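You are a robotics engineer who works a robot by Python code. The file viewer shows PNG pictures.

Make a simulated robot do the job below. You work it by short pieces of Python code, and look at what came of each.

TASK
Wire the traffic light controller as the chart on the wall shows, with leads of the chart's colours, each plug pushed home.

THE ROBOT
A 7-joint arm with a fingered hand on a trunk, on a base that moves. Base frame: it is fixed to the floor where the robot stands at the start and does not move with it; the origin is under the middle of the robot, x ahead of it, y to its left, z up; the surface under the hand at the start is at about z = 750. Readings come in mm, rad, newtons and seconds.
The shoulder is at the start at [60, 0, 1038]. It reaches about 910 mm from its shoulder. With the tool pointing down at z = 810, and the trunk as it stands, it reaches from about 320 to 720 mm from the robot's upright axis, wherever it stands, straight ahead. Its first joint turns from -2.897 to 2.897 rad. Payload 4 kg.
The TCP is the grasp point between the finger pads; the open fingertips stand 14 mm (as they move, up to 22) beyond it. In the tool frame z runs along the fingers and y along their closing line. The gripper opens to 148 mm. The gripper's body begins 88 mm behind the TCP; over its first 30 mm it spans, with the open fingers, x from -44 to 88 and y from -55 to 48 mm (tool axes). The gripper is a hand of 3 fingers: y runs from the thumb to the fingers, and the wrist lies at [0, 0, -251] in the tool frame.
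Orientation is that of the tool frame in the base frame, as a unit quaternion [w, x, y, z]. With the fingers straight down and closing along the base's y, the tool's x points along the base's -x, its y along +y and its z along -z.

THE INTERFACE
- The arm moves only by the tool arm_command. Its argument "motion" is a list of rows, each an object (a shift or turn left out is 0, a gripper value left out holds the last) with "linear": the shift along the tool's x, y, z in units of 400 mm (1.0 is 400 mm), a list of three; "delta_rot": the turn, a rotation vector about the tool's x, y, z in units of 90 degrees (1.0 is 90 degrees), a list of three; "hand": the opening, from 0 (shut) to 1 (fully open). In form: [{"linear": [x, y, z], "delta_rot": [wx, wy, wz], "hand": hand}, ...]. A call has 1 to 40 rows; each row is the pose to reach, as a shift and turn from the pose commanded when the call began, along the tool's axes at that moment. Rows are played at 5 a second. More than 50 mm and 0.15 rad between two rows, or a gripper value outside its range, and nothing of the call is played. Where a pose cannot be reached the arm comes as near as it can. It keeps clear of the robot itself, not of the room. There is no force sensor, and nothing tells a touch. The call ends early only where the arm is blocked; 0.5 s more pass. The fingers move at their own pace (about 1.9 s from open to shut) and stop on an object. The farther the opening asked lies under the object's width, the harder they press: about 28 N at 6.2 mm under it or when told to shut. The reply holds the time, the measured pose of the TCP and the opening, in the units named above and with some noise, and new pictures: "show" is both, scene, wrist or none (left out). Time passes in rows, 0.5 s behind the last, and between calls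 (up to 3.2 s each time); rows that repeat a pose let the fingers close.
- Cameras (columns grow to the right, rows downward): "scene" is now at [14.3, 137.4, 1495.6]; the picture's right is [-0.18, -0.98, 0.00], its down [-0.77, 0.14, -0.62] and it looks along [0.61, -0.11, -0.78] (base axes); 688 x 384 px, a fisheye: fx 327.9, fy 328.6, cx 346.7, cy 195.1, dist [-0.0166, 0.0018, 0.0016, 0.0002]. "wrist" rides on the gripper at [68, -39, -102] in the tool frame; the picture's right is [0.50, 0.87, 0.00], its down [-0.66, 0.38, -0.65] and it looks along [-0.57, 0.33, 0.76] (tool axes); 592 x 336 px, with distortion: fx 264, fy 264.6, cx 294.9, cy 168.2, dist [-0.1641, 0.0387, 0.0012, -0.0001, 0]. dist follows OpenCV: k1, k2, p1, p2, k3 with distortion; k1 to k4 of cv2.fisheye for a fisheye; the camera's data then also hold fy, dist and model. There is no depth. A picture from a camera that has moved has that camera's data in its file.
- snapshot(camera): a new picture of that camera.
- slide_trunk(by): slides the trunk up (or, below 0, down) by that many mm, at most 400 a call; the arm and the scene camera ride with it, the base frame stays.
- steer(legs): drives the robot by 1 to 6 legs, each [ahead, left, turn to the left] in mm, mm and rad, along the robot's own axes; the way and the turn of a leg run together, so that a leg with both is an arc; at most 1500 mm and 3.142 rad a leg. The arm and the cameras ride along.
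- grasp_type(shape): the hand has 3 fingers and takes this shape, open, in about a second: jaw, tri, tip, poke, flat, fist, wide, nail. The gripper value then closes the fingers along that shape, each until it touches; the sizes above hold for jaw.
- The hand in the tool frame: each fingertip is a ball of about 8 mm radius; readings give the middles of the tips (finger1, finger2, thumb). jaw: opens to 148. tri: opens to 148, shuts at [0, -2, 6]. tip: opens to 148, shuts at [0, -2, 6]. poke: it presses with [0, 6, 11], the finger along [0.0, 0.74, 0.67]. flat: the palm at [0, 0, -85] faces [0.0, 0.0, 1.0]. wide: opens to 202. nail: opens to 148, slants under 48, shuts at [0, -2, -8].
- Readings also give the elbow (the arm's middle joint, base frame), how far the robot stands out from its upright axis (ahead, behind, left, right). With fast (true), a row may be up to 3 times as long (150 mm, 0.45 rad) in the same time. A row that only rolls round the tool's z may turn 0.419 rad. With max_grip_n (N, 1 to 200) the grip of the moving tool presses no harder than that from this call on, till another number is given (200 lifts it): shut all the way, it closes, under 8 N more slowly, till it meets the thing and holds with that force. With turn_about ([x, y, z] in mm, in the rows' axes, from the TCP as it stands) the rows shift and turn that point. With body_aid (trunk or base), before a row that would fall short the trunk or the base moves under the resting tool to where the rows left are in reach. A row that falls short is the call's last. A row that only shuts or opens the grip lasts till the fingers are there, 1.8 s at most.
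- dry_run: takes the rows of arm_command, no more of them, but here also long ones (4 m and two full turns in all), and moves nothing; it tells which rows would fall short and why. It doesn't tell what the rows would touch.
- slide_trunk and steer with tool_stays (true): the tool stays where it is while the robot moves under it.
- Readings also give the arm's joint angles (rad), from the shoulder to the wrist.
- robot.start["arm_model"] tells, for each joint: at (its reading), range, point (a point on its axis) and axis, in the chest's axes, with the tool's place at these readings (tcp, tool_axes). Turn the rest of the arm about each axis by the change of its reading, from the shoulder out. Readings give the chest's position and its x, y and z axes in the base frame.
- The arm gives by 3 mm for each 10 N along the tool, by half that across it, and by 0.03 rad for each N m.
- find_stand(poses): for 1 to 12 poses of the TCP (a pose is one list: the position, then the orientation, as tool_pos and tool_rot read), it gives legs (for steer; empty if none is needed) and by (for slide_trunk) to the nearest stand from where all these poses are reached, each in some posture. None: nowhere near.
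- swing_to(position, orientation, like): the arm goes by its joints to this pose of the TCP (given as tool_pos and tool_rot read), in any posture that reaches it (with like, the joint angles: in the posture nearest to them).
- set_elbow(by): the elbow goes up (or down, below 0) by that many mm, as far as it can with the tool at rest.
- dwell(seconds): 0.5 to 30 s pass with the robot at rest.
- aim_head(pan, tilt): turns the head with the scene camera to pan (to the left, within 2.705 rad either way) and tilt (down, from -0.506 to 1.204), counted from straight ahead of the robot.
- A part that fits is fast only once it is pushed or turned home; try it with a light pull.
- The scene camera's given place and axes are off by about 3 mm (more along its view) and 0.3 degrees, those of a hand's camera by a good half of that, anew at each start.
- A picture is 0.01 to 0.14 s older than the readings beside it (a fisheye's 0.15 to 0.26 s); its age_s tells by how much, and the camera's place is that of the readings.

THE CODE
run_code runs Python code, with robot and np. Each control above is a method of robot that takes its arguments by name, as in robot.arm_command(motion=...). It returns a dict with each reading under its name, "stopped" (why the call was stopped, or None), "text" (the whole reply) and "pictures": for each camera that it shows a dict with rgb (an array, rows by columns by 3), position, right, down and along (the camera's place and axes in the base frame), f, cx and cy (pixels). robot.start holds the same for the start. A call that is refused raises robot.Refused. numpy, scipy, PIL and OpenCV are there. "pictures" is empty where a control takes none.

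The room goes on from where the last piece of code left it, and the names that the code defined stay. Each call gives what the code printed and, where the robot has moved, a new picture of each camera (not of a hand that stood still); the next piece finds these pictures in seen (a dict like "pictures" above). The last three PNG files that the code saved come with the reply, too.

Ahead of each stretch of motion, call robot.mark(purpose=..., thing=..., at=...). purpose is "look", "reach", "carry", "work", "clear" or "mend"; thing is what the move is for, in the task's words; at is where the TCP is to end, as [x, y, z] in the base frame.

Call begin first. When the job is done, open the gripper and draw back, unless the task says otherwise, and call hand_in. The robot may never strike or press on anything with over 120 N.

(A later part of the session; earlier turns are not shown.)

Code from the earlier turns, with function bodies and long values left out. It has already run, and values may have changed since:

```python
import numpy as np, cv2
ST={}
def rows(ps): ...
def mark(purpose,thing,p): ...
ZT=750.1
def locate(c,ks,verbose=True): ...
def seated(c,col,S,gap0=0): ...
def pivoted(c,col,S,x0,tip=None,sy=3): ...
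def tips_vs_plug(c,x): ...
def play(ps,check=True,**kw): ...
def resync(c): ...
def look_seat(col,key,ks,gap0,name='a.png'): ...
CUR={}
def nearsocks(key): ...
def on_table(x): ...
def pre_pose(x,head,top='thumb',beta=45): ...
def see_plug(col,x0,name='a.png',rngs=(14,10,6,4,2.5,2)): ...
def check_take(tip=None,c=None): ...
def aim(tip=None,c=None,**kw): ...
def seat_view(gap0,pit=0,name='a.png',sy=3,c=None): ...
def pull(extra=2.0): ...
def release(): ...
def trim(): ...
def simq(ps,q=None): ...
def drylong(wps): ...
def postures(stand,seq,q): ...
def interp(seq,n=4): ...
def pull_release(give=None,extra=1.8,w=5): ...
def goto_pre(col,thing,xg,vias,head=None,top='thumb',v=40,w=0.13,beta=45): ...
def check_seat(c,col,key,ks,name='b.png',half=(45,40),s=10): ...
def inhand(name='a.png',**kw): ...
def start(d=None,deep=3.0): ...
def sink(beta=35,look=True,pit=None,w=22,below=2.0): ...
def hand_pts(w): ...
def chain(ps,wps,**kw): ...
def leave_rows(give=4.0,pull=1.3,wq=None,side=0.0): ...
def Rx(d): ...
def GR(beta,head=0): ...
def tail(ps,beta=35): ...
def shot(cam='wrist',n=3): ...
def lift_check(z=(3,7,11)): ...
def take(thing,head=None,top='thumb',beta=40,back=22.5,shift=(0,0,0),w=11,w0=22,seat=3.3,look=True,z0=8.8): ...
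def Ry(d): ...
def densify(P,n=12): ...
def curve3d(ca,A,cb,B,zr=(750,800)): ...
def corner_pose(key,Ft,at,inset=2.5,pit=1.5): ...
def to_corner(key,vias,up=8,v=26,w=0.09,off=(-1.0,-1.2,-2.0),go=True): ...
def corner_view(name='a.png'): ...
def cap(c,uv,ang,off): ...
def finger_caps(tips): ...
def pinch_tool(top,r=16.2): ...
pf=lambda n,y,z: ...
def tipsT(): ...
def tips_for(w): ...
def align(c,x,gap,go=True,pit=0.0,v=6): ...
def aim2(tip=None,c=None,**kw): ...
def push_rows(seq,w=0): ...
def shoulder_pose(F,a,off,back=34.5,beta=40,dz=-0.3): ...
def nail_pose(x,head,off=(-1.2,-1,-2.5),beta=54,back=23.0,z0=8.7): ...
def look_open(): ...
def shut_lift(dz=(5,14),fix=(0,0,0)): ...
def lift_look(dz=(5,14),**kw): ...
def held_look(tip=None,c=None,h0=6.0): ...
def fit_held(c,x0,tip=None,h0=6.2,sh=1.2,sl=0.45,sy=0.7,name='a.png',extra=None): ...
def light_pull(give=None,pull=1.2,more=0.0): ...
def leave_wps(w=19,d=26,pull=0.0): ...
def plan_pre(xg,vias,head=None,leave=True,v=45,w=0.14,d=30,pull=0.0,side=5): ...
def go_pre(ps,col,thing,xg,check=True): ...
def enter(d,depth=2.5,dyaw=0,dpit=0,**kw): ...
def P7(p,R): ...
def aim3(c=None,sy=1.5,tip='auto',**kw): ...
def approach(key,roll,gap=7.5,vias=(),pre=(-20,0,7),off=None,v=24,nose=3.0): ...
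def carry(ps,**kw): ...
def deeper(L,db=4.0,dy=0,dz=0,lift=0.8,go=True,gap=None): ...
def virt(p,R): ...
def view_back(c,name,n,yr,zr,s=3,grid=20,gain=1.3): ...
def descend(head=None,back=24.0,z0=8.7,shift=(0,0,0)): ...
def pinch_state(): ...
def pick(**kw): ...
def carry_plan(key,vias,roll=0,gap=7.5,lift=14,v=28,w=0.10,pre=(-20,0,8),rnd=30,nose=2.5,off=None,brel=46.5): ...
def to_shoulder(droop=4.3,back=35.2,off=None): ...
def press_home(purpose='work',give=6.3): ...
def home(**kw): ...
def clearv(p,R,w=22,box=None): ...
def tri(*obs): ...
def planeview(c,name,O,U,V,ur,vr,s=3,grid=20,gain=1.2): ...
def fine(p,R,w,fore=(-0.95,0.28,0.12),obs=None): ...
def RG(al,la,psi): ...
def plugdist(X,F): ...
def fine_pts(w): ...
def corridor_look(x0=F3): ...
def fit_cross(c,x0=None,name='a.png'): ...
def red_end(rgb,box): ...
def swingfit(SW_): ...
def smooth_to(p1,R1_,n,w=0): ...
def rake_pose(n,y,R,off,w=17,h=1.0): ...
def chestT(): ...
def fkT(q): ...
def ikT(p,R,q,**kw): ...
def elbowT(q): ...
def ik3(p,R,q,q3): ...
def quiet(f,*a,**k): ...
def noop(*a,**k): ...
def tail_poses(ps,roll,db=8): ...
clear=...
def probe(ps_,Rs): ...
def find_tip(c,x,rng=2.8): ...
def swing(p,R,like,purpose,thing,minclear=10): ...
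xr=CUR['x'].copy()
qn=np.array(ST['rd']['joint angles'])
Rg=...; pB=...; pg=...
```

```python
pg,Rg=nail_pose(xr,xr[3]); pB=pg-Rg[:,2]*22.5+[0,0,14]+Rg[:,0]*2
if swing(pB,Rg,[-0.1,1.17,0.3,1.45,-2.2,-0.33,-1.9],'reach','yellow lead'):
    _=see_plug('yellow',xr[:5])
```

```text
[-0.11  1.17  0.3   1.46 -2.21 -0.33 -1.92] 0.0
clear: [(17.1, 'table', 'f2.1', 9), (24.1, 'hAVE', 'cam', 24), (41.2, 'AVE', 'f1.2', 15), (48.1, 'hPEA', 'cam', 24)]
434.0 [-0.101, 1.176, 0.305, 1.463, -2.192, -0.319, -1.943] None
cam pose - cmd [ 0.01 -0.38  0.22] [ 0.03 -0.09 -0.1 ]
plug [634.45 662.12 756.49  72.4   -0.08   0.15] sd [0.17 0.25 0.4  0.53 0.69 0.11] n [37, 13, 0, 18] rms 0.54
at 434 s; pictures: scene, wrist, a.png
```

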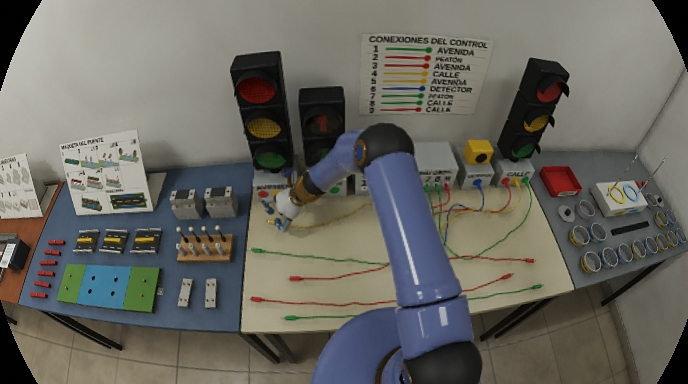

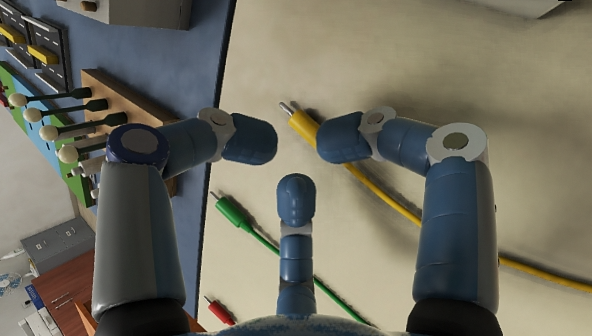

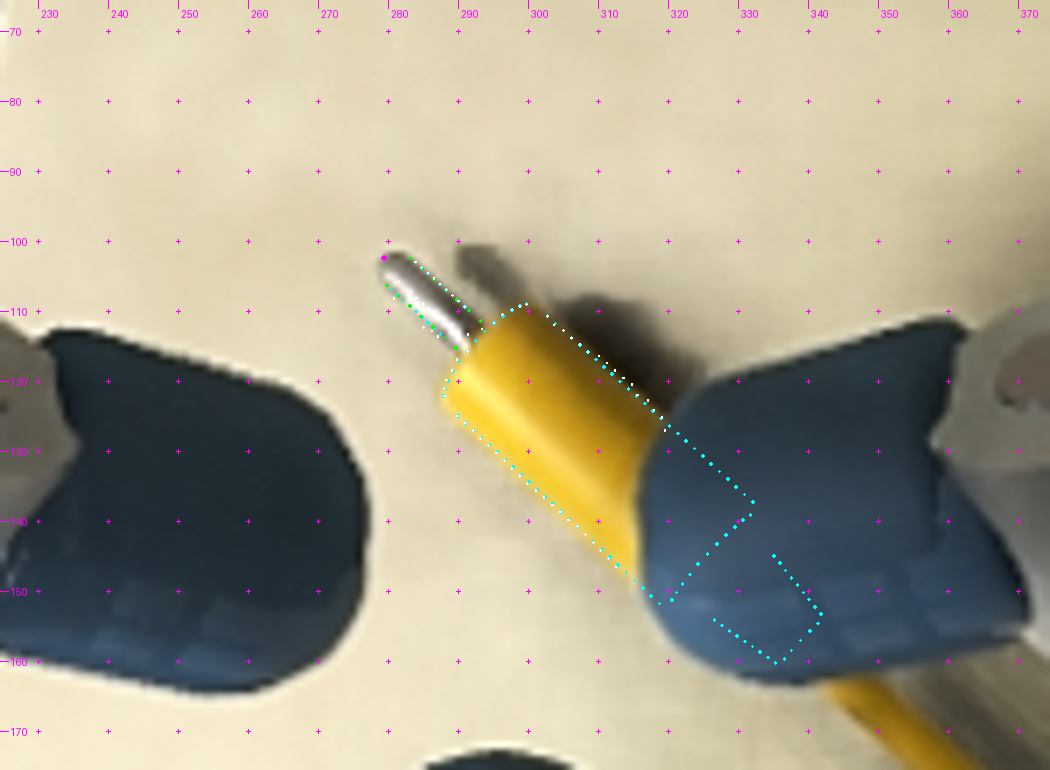

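```python
x=pick(); print(x)
```

```text
clear: [(23.4, 'hAVE', 'cam', 0), (26.4, 'AVE', 'cam', 0)]
t=435.6 rows=6 p=[631.63 650.36 758.4 ] err=[ 0.53 -1.64  1.16] rot=[-0.05 -0.03  0.04] w=22.3 tips=[[17.2, 8.6, -7.2], [-15.9, 9.2, -9.0], [0.1, -18.9, -7.9]] q=[-0.131, 1.272, 0.302, 1.375, -2.19, -0.311, -1.957]
cam pose - cmd [ 0.71 -1.49  0.53] [-0.15  0.    0.14]
plug [634.96 662.22 756.33  72.33  -0.13   0.23] sd [0.26 0.23 0.48 0.45 0.66 0.1 ] n [66, 7, 16, 9] rms 0.53
  tip behind front 23.2 offset [16.96 -5.4   2.21] dist 17.9
  tip behind front 24.9 offset [-14.57   4.65   3.28] dist 15.6
  tip behind front 1.5 offset [ 0.59 -0.14 18.92] dist 18.9
pinch: back 24.1 left -1.3 height 9.0
nominal pinch 24.3 -0.6 8.7
t=436.3 rows=1 p=[631.79 650.21 756.7 ] err=[ 1.02 -2.15  0.66] rot=[-0.05 -0.03  0.04] w=10.7 tips=[[13.5, 5.5, -8.0], [-11.4, 6.6, -7.5], [-0.4, -11.8, -7.6]] q=[-0.129, 1.274, 0.307, 1.377, -2.189, -0.305, -1.962]
cam pose - cmd [-0.84 -2.21  0.53] [-0.13 -0.01  0.16]
plug [633.72 663.19 755.96  76.35  -1.2    0.11] sd [0.36 0.41 0.71 1.   1.6  0.14] n [43, 4, 12, 10] rms 0.46
  tip behind front 23.7 offset [11.93 -2.83  3.39] dist 12.7
  tip behind front 22.6 offset [-12.25   3.03   2.34] dist 12.8
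  tip behind front 8.7 offset [-0.59  0.43 13.51] dist 13.5
t=437.2 rows=2 p=[632.54 651.65 769.7 ] err=[ 1.77 -0.7  -1.54] rot=[ 0.06 -0.03  0.05] w=11.3 tips=[[11.6, 5.9, -9.0], [-12.2, 4.7, -8.0], [-0.2, -11.0, -10.0]] q=[-0.134, 1.239, 0.298, 1.4, -2.187, -0.316, -1.946]
cam pose - cmd [-0.88 -1.07 -2.02] [0.04 0.1  0.12]
plug [634.   665.2  768.1   72.36   0.76   0.17] sd [0.3  0.26 0.58 0.58 0.96 0.11] n [38, 5, 9, 16] rms 0.55
held: back 23.7 lat 0.1 up -5.2 yaw -0.2 pitch 0.8 tip in tool [ -0.23 -22.51  17.51]
[634.   665.2  768.1   72.36   0.76   0.17]
at 437 s; pictures: scene, wrist, b.png, a.png
```

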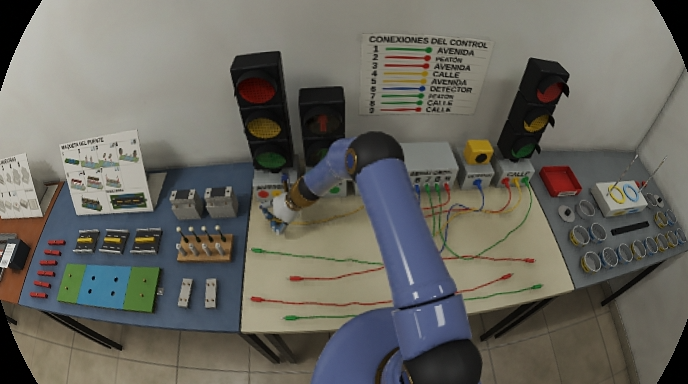

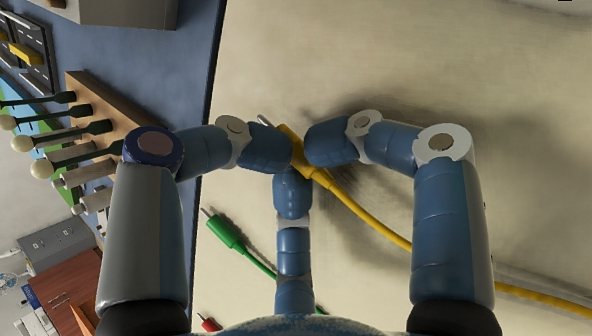

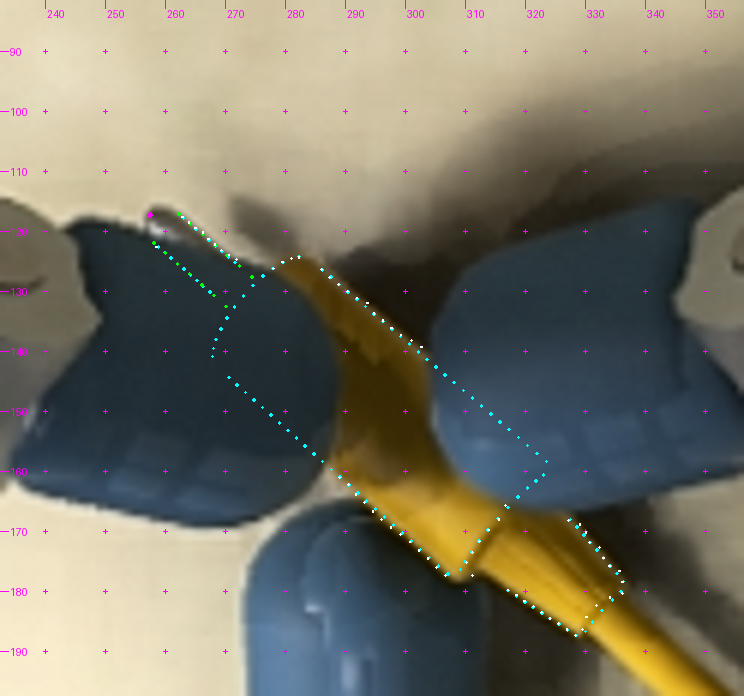

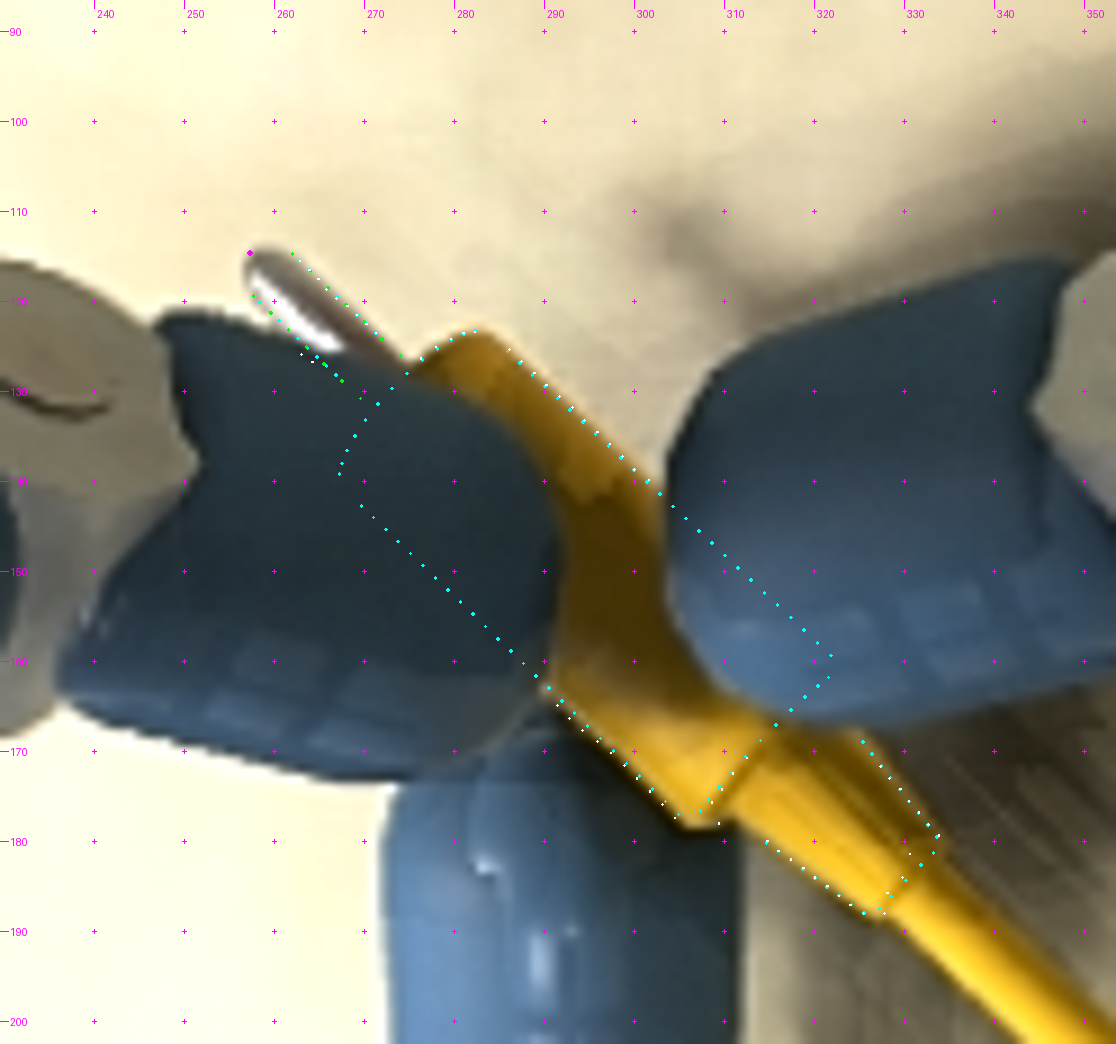

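```python
CUR['ks']=['Ay','Ag']
ps=carry_plan('Ay',[((632,640,800),36,-4,55)],roll=-8,v=20,brel=46)
print(simq(ps)); print(robot.dry_run(motion=rows(ps+tail_poses(ps,-8,8)))['text'])
```

```text
pI [684.03 641.07 792.61]
clear: [(19.7, 'AVE', 'th.1', 16), (20.5, 'table', 'f2.0', 0), (23.8, 'hAVE', 'cam', 0), (57.5, 'hPEA', 'cam', 2)]
17 rows; every row is in reach
fingertips at the last pose, as now bent (base frame): [[849.0, 359.0, 796.0], [858.0, 381.0, 793.0], [864.0, 368.0, 807.0]]
q range [-0.39  1.17  0.26  1.37 -2.26 -0.33 -2.13  0.  ] [ 0.12  1.3   0.8   1.68 -1.9   0.91 -1.06  0.  ] end [-0.39  1.3   0.43  1.37 -1.98  0.84 -1.06  0.  ]
[[-0.15  1.22  0.27  1.41 -2.14 -0.33 -1.97  0.  ]
 [-0.16  1.19  0.26  1.45 -2.07 -0.3  -2.    0.  ]
 [-0.13  1.17  0.32  1.51 -1.97 -0.2  -2.05  0.  ]
 [-0.04  1.18  0.47  1.56 -1.9  -0.02 -2.13  0.  ]
 [ 0.09  1.26  0.7   1.6  -1.99  0.22 -2.12  0.  ]
 [ 0.12  1.29  0.77  1.64 -2.11  0.36 -1.97  0.  ]
 [ 0.11  1.29  0.8   1.66 -2.18  0.46 -1.82  0.  ]
 [ 0.09  1.29  0.8   1.67 -2.22  0.55 -1.69  0.  ]
 [ 0.05  1.28  0.79  1.68 -2.24  0.63 -1.57  0.  ]
 [ 0.01  1.28  0.77  1.67 -2.26  0.7  -1.45  0.  ]
 [-0.05  1.28  0.73  1.65 -2.26  0.76 -1.34  0.  ]
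 [-0.12  1.27  0.69  1.62 -2.23  0.82 -1.24  0.  ]
 [-0.19  1.27  0.64  1.57 -2.18  0.87 -1.16  0.  ]
 [-0.26  1.28  0.59  1.52 -2.12  0.9  -1.1   0.  ]
 [-0.32  1.29  0.53  1.45 -2.06  0.91 -1.07  0.  ]
 [-0.36  1.3   0.48  1.39 -2.01  0.88 -1.07  0.  ]
 [-0.39  1.3   0.43  1.37 -1.98  0.84 -1.06  0.  ]]
every row is in reach
fingertips at the last pose, as now bent (base frame): [[867.0, 352.0, 791.0], [877.0, 374.0, 788.0], [881.0, 362.0, 803.0]]
at 437 s; pictures: scene, wrist
```

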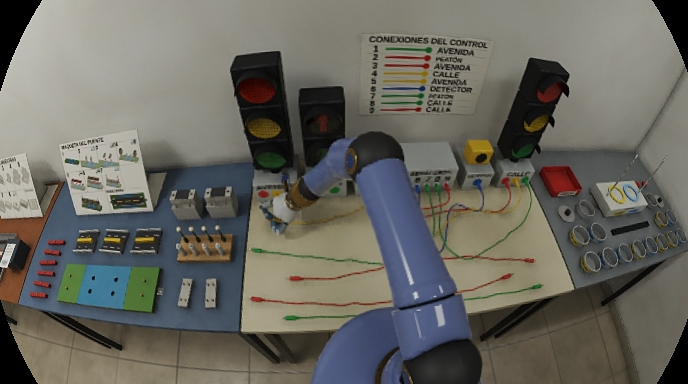

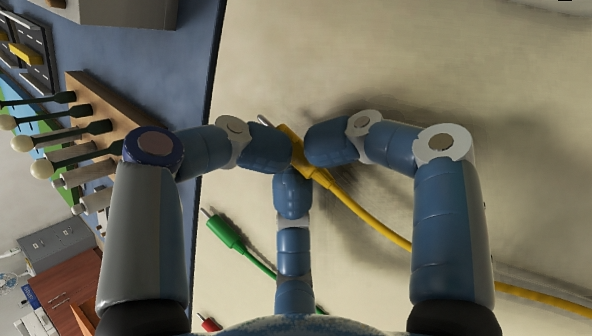

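```python
d=carry(ps)
```

```text
t=440.9 rows=17 p=[684.28 639.51 792.1 ] err=[ 0.24 -1.56 -0.51] rot=[-0.09 -0.01  0.15] w=10.1 tips=[[11.6, 5.9, -9.0], [-11.8, 4.2, -8.8], [0.5, -9.7, -11.8]] q=[-0.169, 1.461, 0.813, 1.365, -2.215, 1.086, -1.237]
cam pose - cmd [-0.46 -0.31 -1.58] [-0.17  0.09  0.17]
plug [697.99 639.37 791.78  -3.92   4.96  -0.01] sd [0.26 0.28 0.58 0.68 1.35 0.11] n [36, 8, 10, 18] rms 0.49
held: back 24.2 lat 0.4 up -3.8 yaw -4.7 pitch -6.0 tip in tool [  2.7  -20.69  19.41]
tip edge at -0.55 strength 62 others []
sockets shift [-1.22  0.02 -1.62 -0.11] sd [0.18 0.07 0.24 0.03] [('Ay', 37), ('Ag', 40)] expected [-0.35  0.63 -0.54]
plug [698.14 639.76 790.96  -2.67   2.43   0.02] sd [0.27 0.23 0.47 0.39 0.77 0.11] n [36, 8, 10, 18] rms 0.55
held: back 24.4 lat 0.3 up -3.5 yaw -3.2 pitch -8.4 tip in tool [  1.8  -19.87  20.48]
hole - pin tip [ 7.8   0.64 -3.07] plug yaw,pitch [-2.67  2.43]
at 441 s; pictures: scene, wrist, a.png
```

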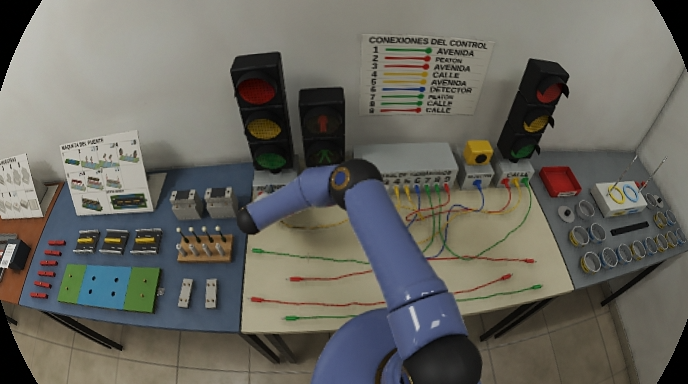

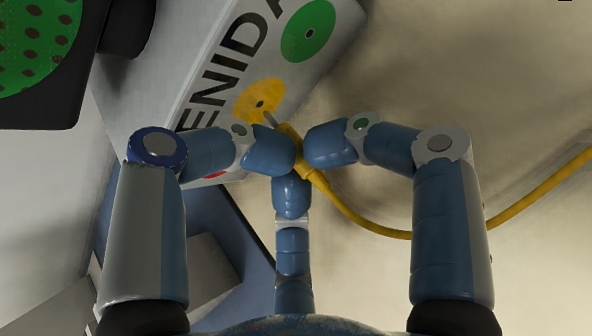

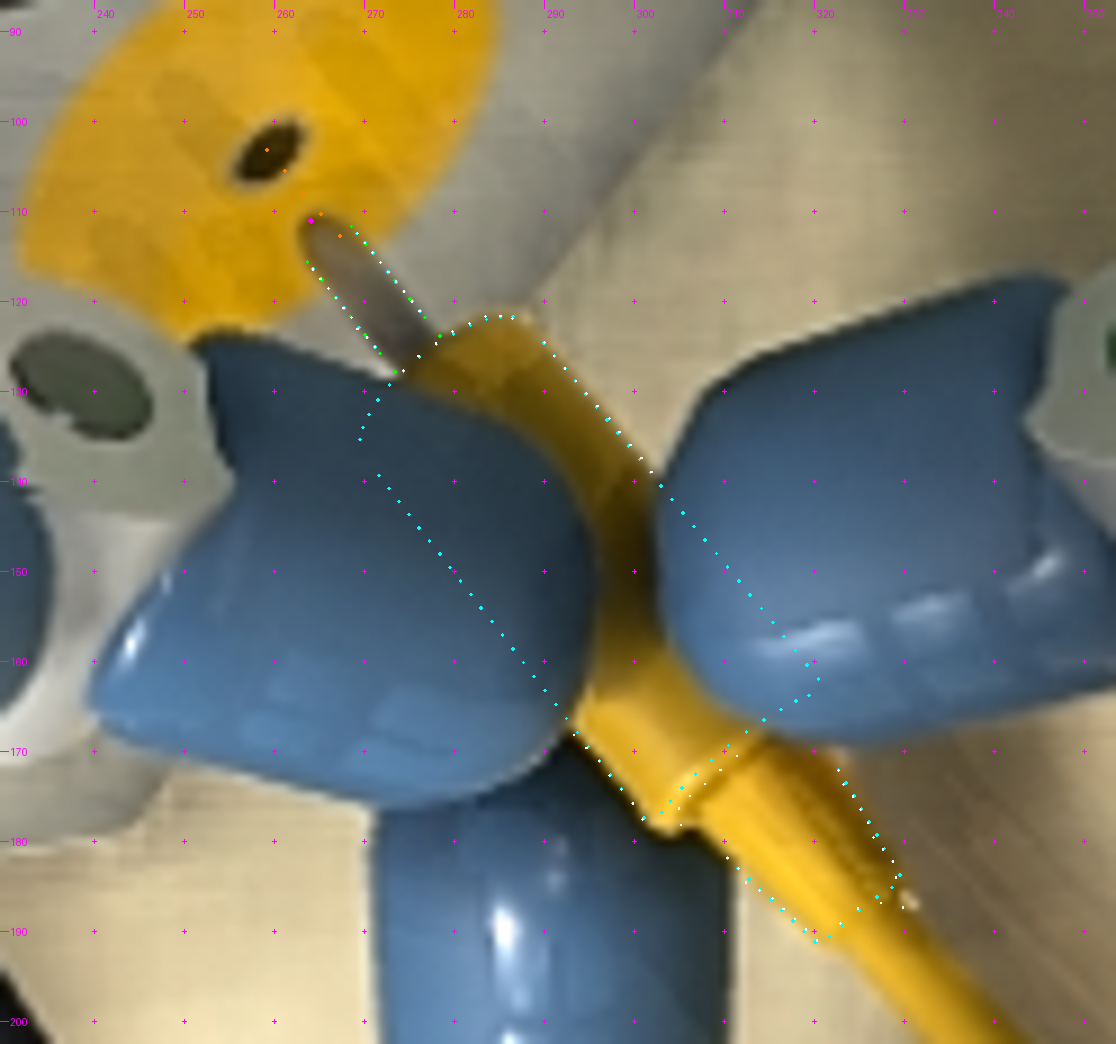

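```python
d=enter(d,depth=2.4,dyaw=1.5,dpit=-0.8,sy=2)
```

```text
clear: [(9.7, 'AVE', 'th.1', 0), (25.6, 'hAVE', 'th.2', 0)]
t=442.0 rows=4 p=[694.24 640.5  790.  ] err=[ 0.05 -0.46  0.06] rot=[ 0.06  0.11 -0.03] w=10.0 tips=[[11.6, 5.9, -9.0], [-12.1, 5.1, -9.4], [0.1, -8.6, -9.4]] q=[-0.161, 1.468, 0.808, 1.328, -2.206, 1.031, -1.281]
cam pose - cmd [ 1.71 -0.5  -0.26] [ 0.16  0.1  -0.03]
sockets shift [ 0.28 -0.17 -0.25 -0.11] sd [0.15 0.06 0.23 0.04] [('Ay', 30), ('Ag', 48)] expected [ 0.83 -0.02 -0.16]
plug [710.16 639.57 789.43  -1.68   4.09  -0.07] sd [0.23 0.28 0.58 0.64 1.29 0.11] n [36, 7, 10, 18] rms 0.54
held: back 24.5 lat 0.2 up -4.5 yaw -3.8 pitch -6.0 tip in tool [  2.16 -20.04  19.8 ]
hole - pin tip [-2.7   0.4  -0.58] plug yaw,pitch [-1.68  4.09]
at 442 s; pictures: scene, wrist, a.png
```

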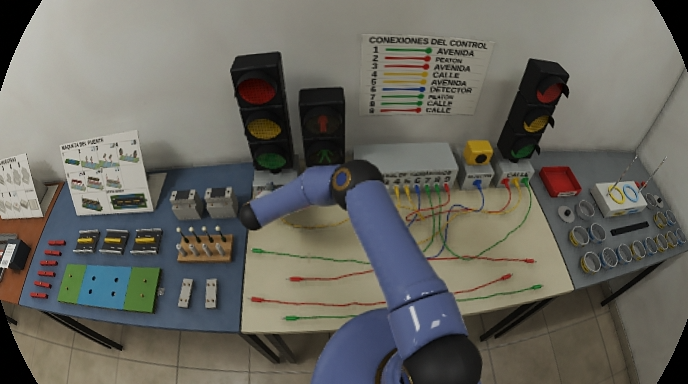

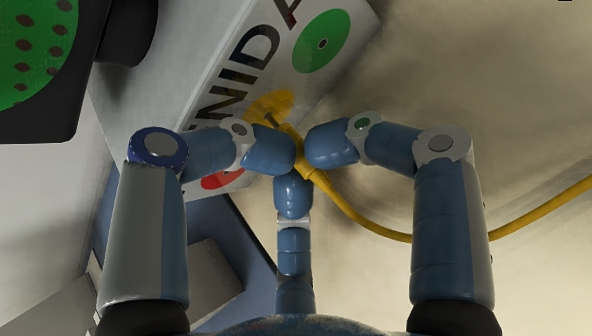

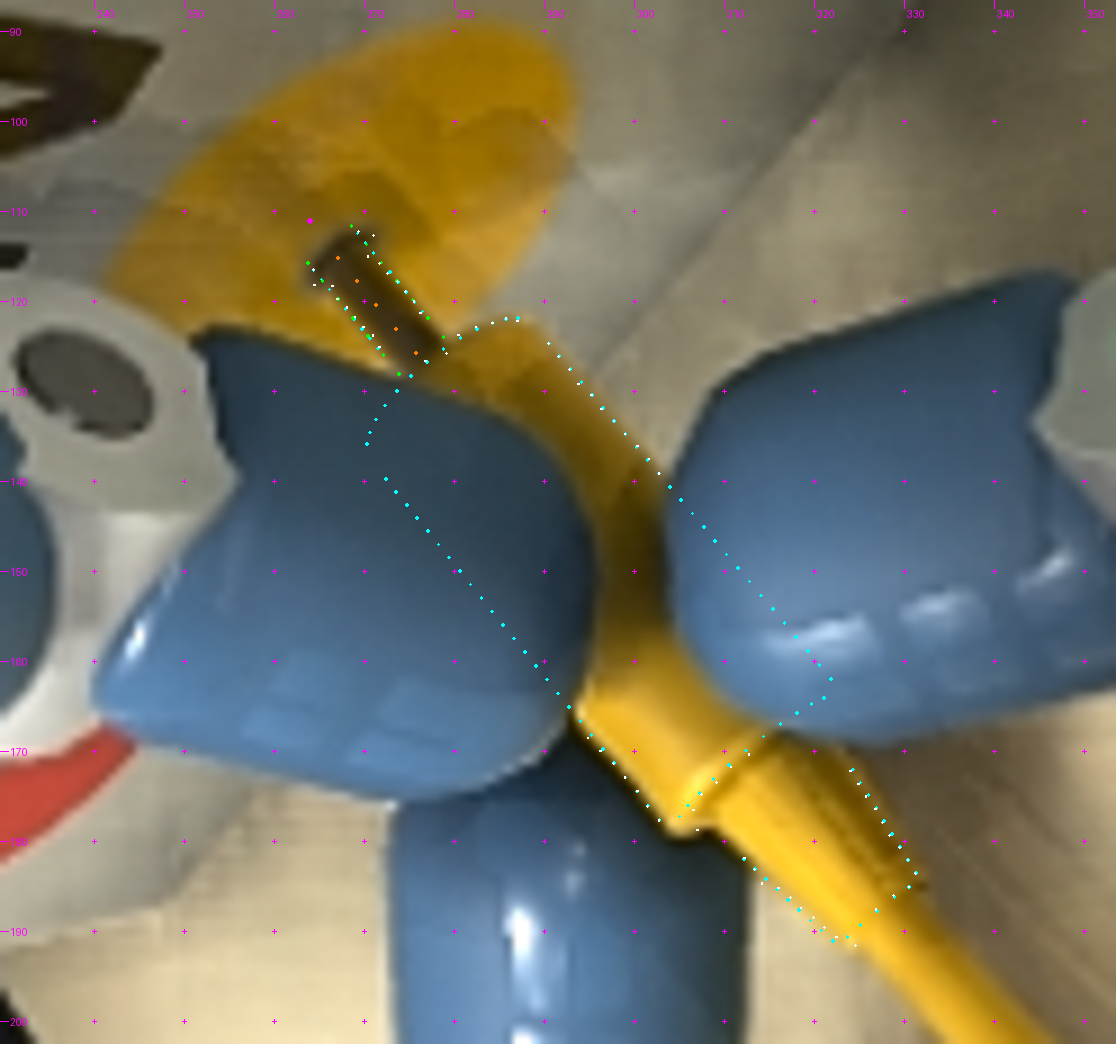

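```python
x=deeper(6.5,4,0,0,lift=0.6)
```

```text
clear: [(3.4, 'AVE', 'th.1', 0), (21.3, 'hAVE', 'th.2', 0), (67.5, 'PEA', 'f1.1', 0)]
t=443.2 rows=3 p=[700.61 641.44 791.5 ] err=[0.01 0.39 0.3 ] rot=[ 0.18  0.04 -0.24] w=11.2 tips=[[11.6, 5.9, -9.0], [-12.1, 5.1, -9.4], [0.1, -8.6, -12.5]] q=[-0.169, 1.459, 0.787, 1.351, -2.283, 1.056, -1.211]
cam pose - cmd [-0.58 -0.79 -0.  ] [ 0.25  0.07 -0.05]
sockets shift [-1.1  -1.14 -0.42 -0.11] sd [0.15 0.06 0.23 0.03] [('Ay', 30), ('Ag', 48)] expected [-0.29 -0.59 -0.15]
plug [714.31 638.95 789.5   -4.36   3.92   0.03] sd [0.46 0.28 0.5  1.08 2.03 0.14] n [34, 8, 10, 6] rms 0.57
pin depth 8.25 yaw -4.4 pitch 3.9
  tip behind front 23.4 offset [ -1.35 -12.06   6.2 ] dist 13.6
  tip behind front 25.8 offset [ 0.59 11.35  3.99] dist 12.0
  tip behind front 17.3 offset [-1.06  1.79 17.4 ] dist 17.5
at 443 s; pictures: scene, wrist, a.png
```

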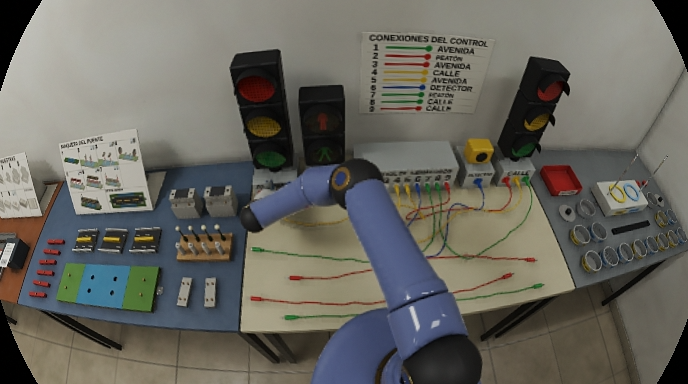

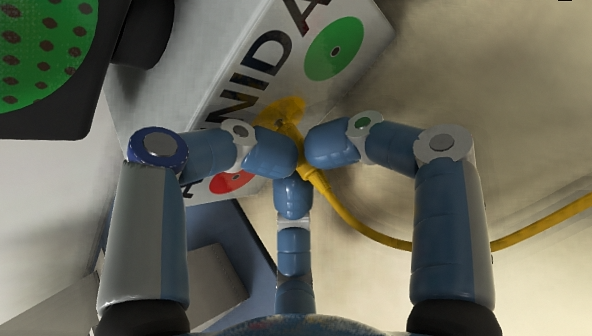

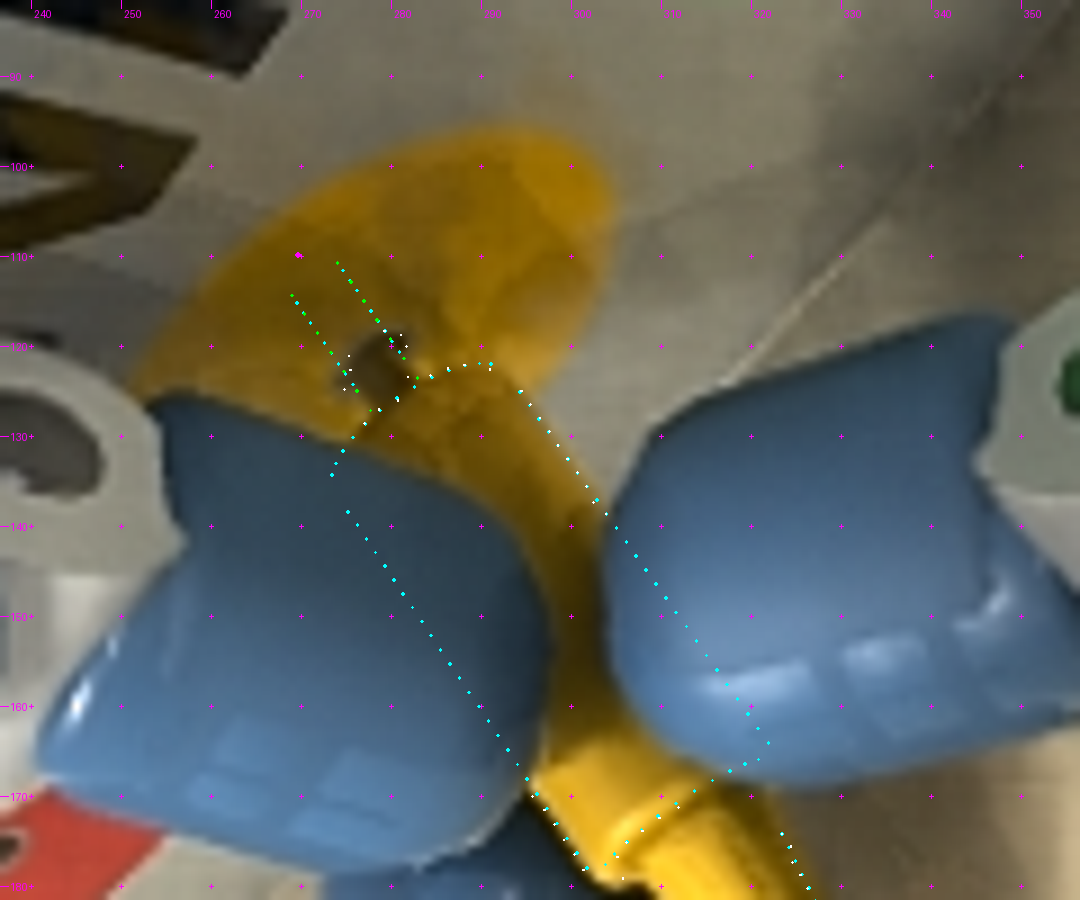

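```python
CUR['xs'][3]=2.0
def home(pull=3.0):
    if not to_shoulder(): return
    x=press_home()
    if CUR['S'][0]-x[0]<0.7: light_pull(give=-CUR['give']-0.7,pull=pull)
    else: print('NOT HOME')
home()
```

```text
clear: [(2.9, 'AVE', 'th.1', 0), (22.8, 'hAVE', 'th.2', 0), (72.1, 'PEA', 'f1.1', 0)]
t=444.3 rows=3 p=[690.08 636.74 785.9 ] err=[ 1.07 -1.94 -1.  ] rot=[-0.03  0.25  0.2 ] w=17.1 tips=[[13.4, 7.9, -9.1], [-14.1, 7.1, -9.1], [1.0, -15.3, -10.1]] q=[-0.175, 1.459, 0.78, 1.381, -2.285, 1.089, -1.168]
cam pose - cmd [1.85 0.63 0.29] [0.1  0.22 0.25]
sockets shift [ 0.26  0.99 -0.16 -0.12] sd [0.17 0.06 0.21 0.03] [('Ay', 27), ('Ag', 48)] expected [0.39 1.28 0.65]
plug [715.1  640.56 789.44  -0.68   5.88   0.13] sd [0.52 0.29 0.51 0.78 1.52 0.12] n [48, 8, 16, 7] rms 0.51
pin depth 7.67 yaw -0.7 pitch 5.9
  tip behind front 35.9 offset [ -0.5  -15.04   3.12] dist 15.4
  tip behind front 36.2 offset [ 0.15 12.28 -0.03] dist 12.3
  tip behind front 20.3 offset [-1.85  0.02 18.  ] dist 18.1
shoulder ok True 35.9 [-0.07 -1.87  0.47]
back 35.9 off [-0.07 -1.87  0.47] gap 6.3 push [13.21 -0.42  2.3 ]
t=446.7 rows=7 p=[697.95 639.4  788.5 ] err=[-4.35 -0.65  0.27] rot=[0.02 0.34 0.22] w=8.3 tips=[[9.1, 6.1, -8.4], [-9.7, 6.2, -7.4], [0.2, -9.6, -11.6]] q=[-0.183, 1.464, 0.777, 1.339, -2.265, 1.065, -1.196]
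cam pose - cmd [-5.96 -0.47  1.31] [0.17 0.33 0.26]
sockets shift [-1.62 -0.87  0.72 -0.11] sd [0.16 0.06 0.23 0.03] [('Ay', 28), ('Ag', 48)] expected [-0.8   0.09  0.52]
plug [718.72 638.8  790.64  -0.36   1.78  -0.13] sd [0.46 0.29 0.51 0.91 1.6  0.16] n [31, 7, 2, 0] rms 0.49
pin depth 13.2 yaw -0.4 pitch 1.8
  tip behind front 32.6 offset [-0.11 -8.37  1.94] dist 8.6
  tip behind front 32.2 offset [ 0.11 10.16 -1.35] dist 10.2
  tip behind front 24.6 offset [-0.43  2.45 14.39] dist 14.6
give -5.2
NOT HOME
at 447 s; pictures: scene, wrist, b.png, a.png
```

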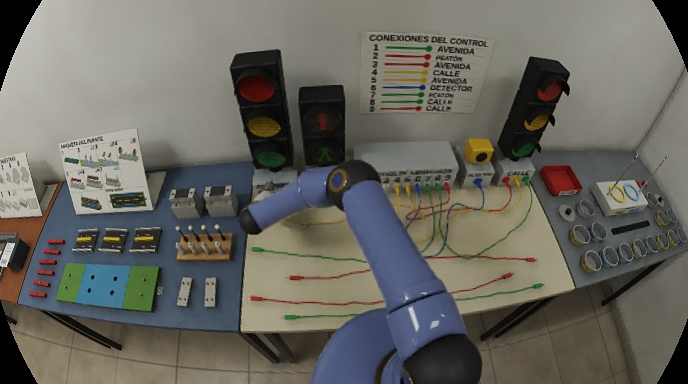

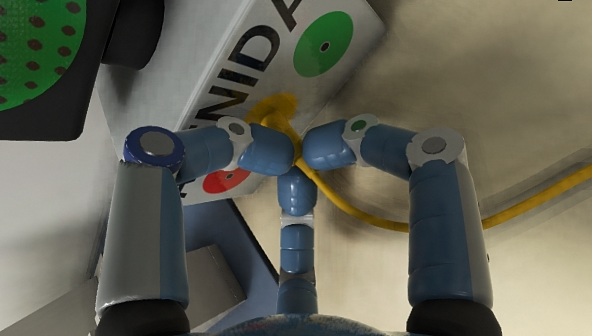

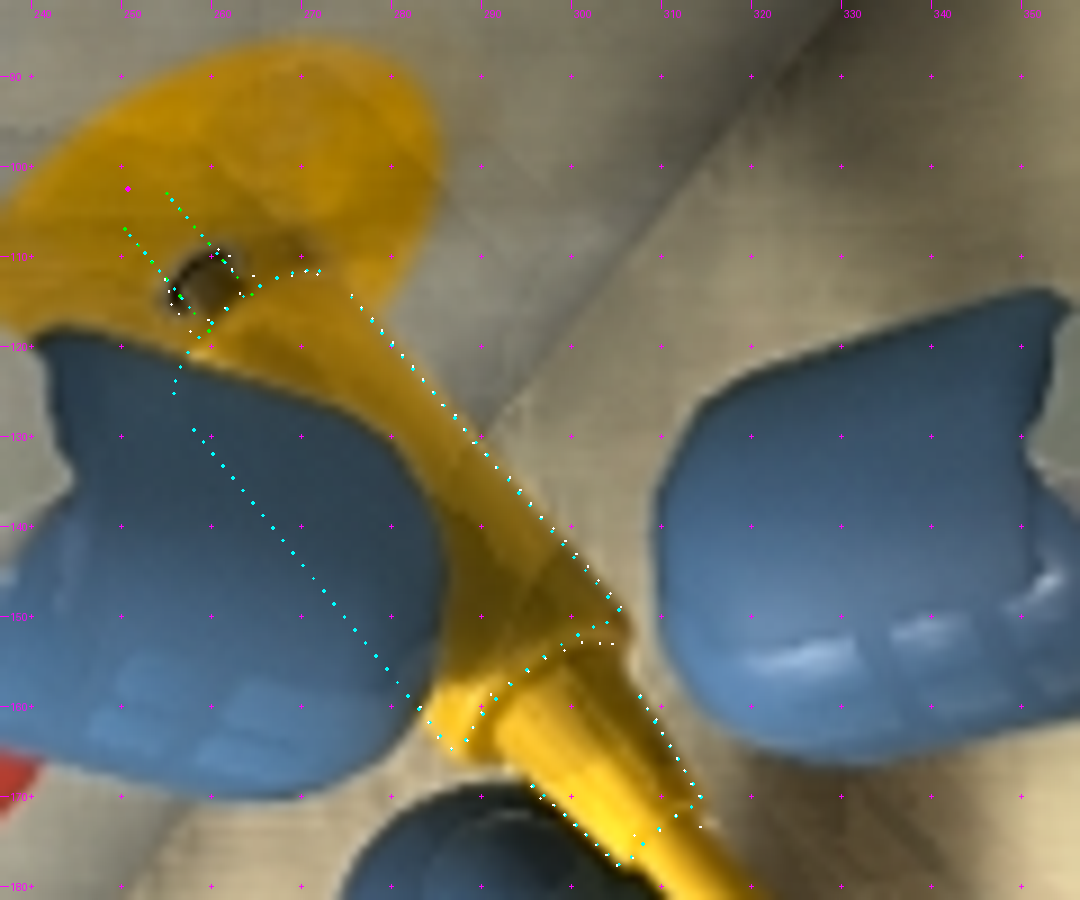

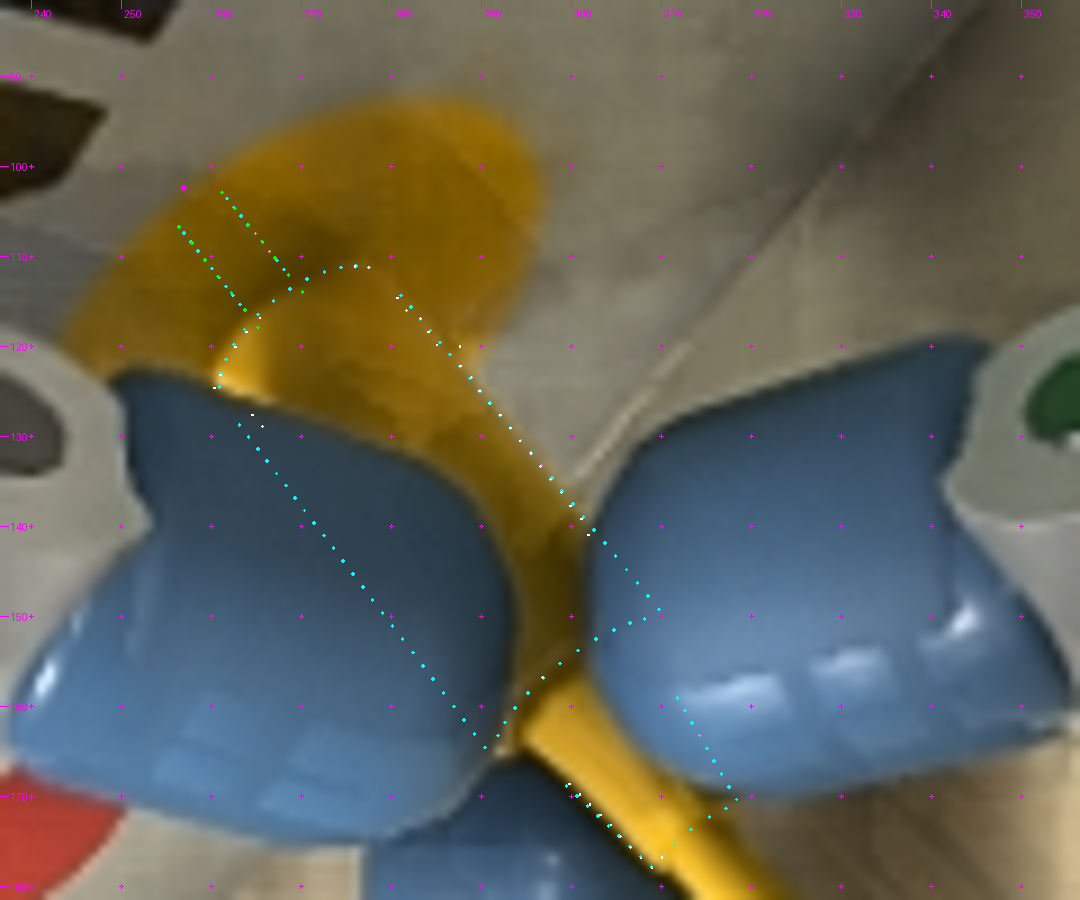

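```python
c1=CUR['cs']; up=Rx(CUR['roll'])[:,2]; p1=ST['p']+[2.2,0,0]-up*0.4
mark('work','yellow lead home in socket Ay',p1); play([(p1,ST['R'],0)]); x=seat_view(0.2,1.5,sy=1.5); c=CUR['cs']; CUR['give']=(0.5*(c['tp']+c['rp'])-c['cp'])[0]; print('give',CUR['give'])
```

```text
t=447.2 rows=1 p=[698.41 639.58 788.7 ] err=[-6.09 -0.43  0.86] rot=[0.15 0.43 0.1 ] w=7.9 tips=[[9.1, 6.1, -8.4], [-9.7, 6.2, -7.4], [0.2, -9.6, -11.6]] q=[-0.185, 1.464, 0.777, 1.335, -2.264, 1.061, -1.199]
cam pose - cmd [-7.23 -0.35  0.18] [0.08 0.38 0.38]
sockets shift [-1.17 -0.97 -1.03 -0.12] sd [0.16 0.06 0.23 0.03] [('Ay', 28), ('Ag', 48)] expected [-0.57  0.04 -0.34]
plug [718.92 638.66 788.79   0.25   0.67  -0.16] sd [0.49 0.29 0.52 0.93 1.61 0.17] n [30, 7, 4, 0] rms 0.57
pin depth 12.96 yaw 0.2 pitch 0.7
  tip behind front 32.0 offset [ 0.02 -7.86  1.64] dist 8.0
  tip behind front 31.4 offset [-0.03 10.67 -1.67] dist 10.8
  tip behind front 24.1 offset [-0.18  2.91 14.22] dist 14.5
give -6.65899098189152
at 447 s; pictures: scene, wrist, a.png
```

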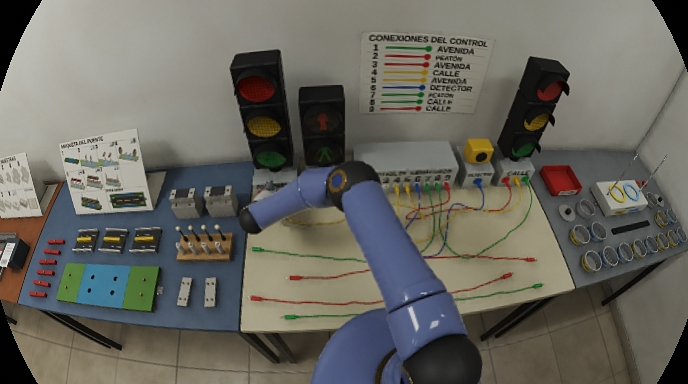

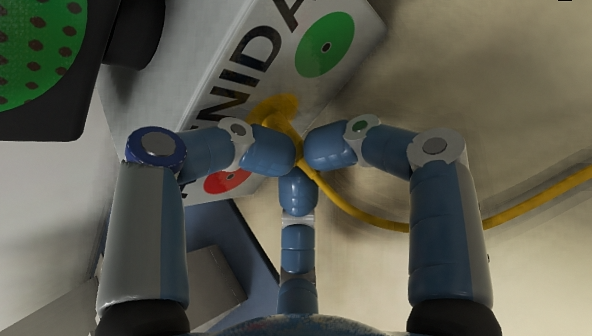

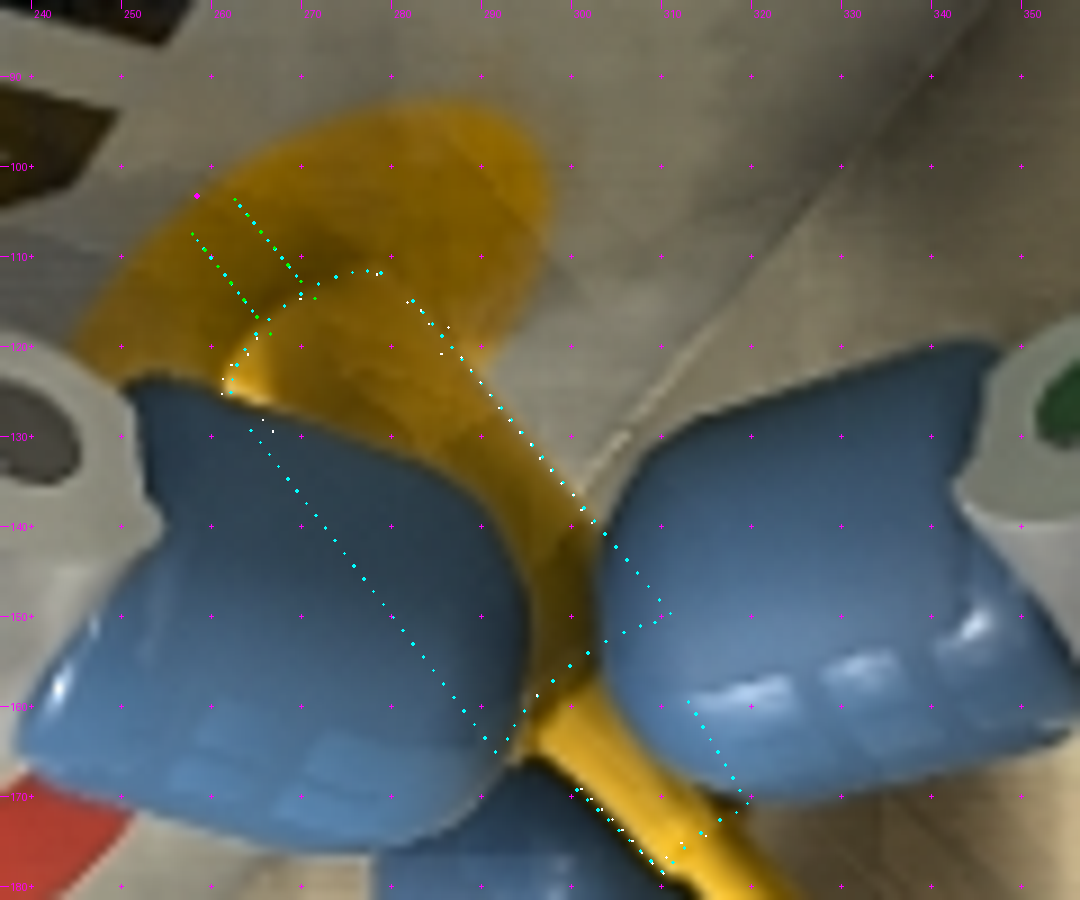

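```python
c=CUR['cs']
for A,B,r,j in finger_caps(c['tips']):
    if j==2: print(round(CUR['S'][0]-max((c['tp']+c['tR']@A)[0],(c['tp']+c['tR']@B)[0])-r,1),end=' ')
print(); x=light_pull(give=6.0,pull=3.0)
```

```text
6.1 5.6 11.8 
t=448.0 rows=2 p=[696.47 639.08 789.6 ] err=[ 0.97 -1.08  0.69] rot=[ 0.16 -0.02  0.1 ] w=7.0 tips=[[10.0, 6.0, -7.0], [-10.3, 5.7, -6.9], [-0.1, -8.9, -10.1]] q=[-0.183, 1.456, 0.773, 1.354, -2.269, 1.072, -1.18]
cam pose - cmd [ 1.08 -0.36  1.01] [0.13 0.22 0.21]
sockets shift [-0.6   0.12  0.42 -0.1 ] sd [0.16 0.06 0.22 0.03] [('Ay', 28), ('Ag', 48)] expected [0.06 0.36 0.16]
plug [720.12 639.68 790.39   0.2    2.91  -0.04] sd [0.48 0.29 0.5  0.99 1.85 0.17] n [32, 8, 3, 0] rms 0.61
pin depth 13.58 yaw 0.2 pitch 2.9
  tip behind front 32.7 offset [-0.09 -9.73  2.5 ] dist 10.0
  tip behind front 32.5 offset [-0.03 10.4  -0.13] dist 10.4
  tip behind front 24.8 offset [-0.72  2.11 13.97] dist 14.1
at 448 s; pictures: scene, wrist, a.png
```

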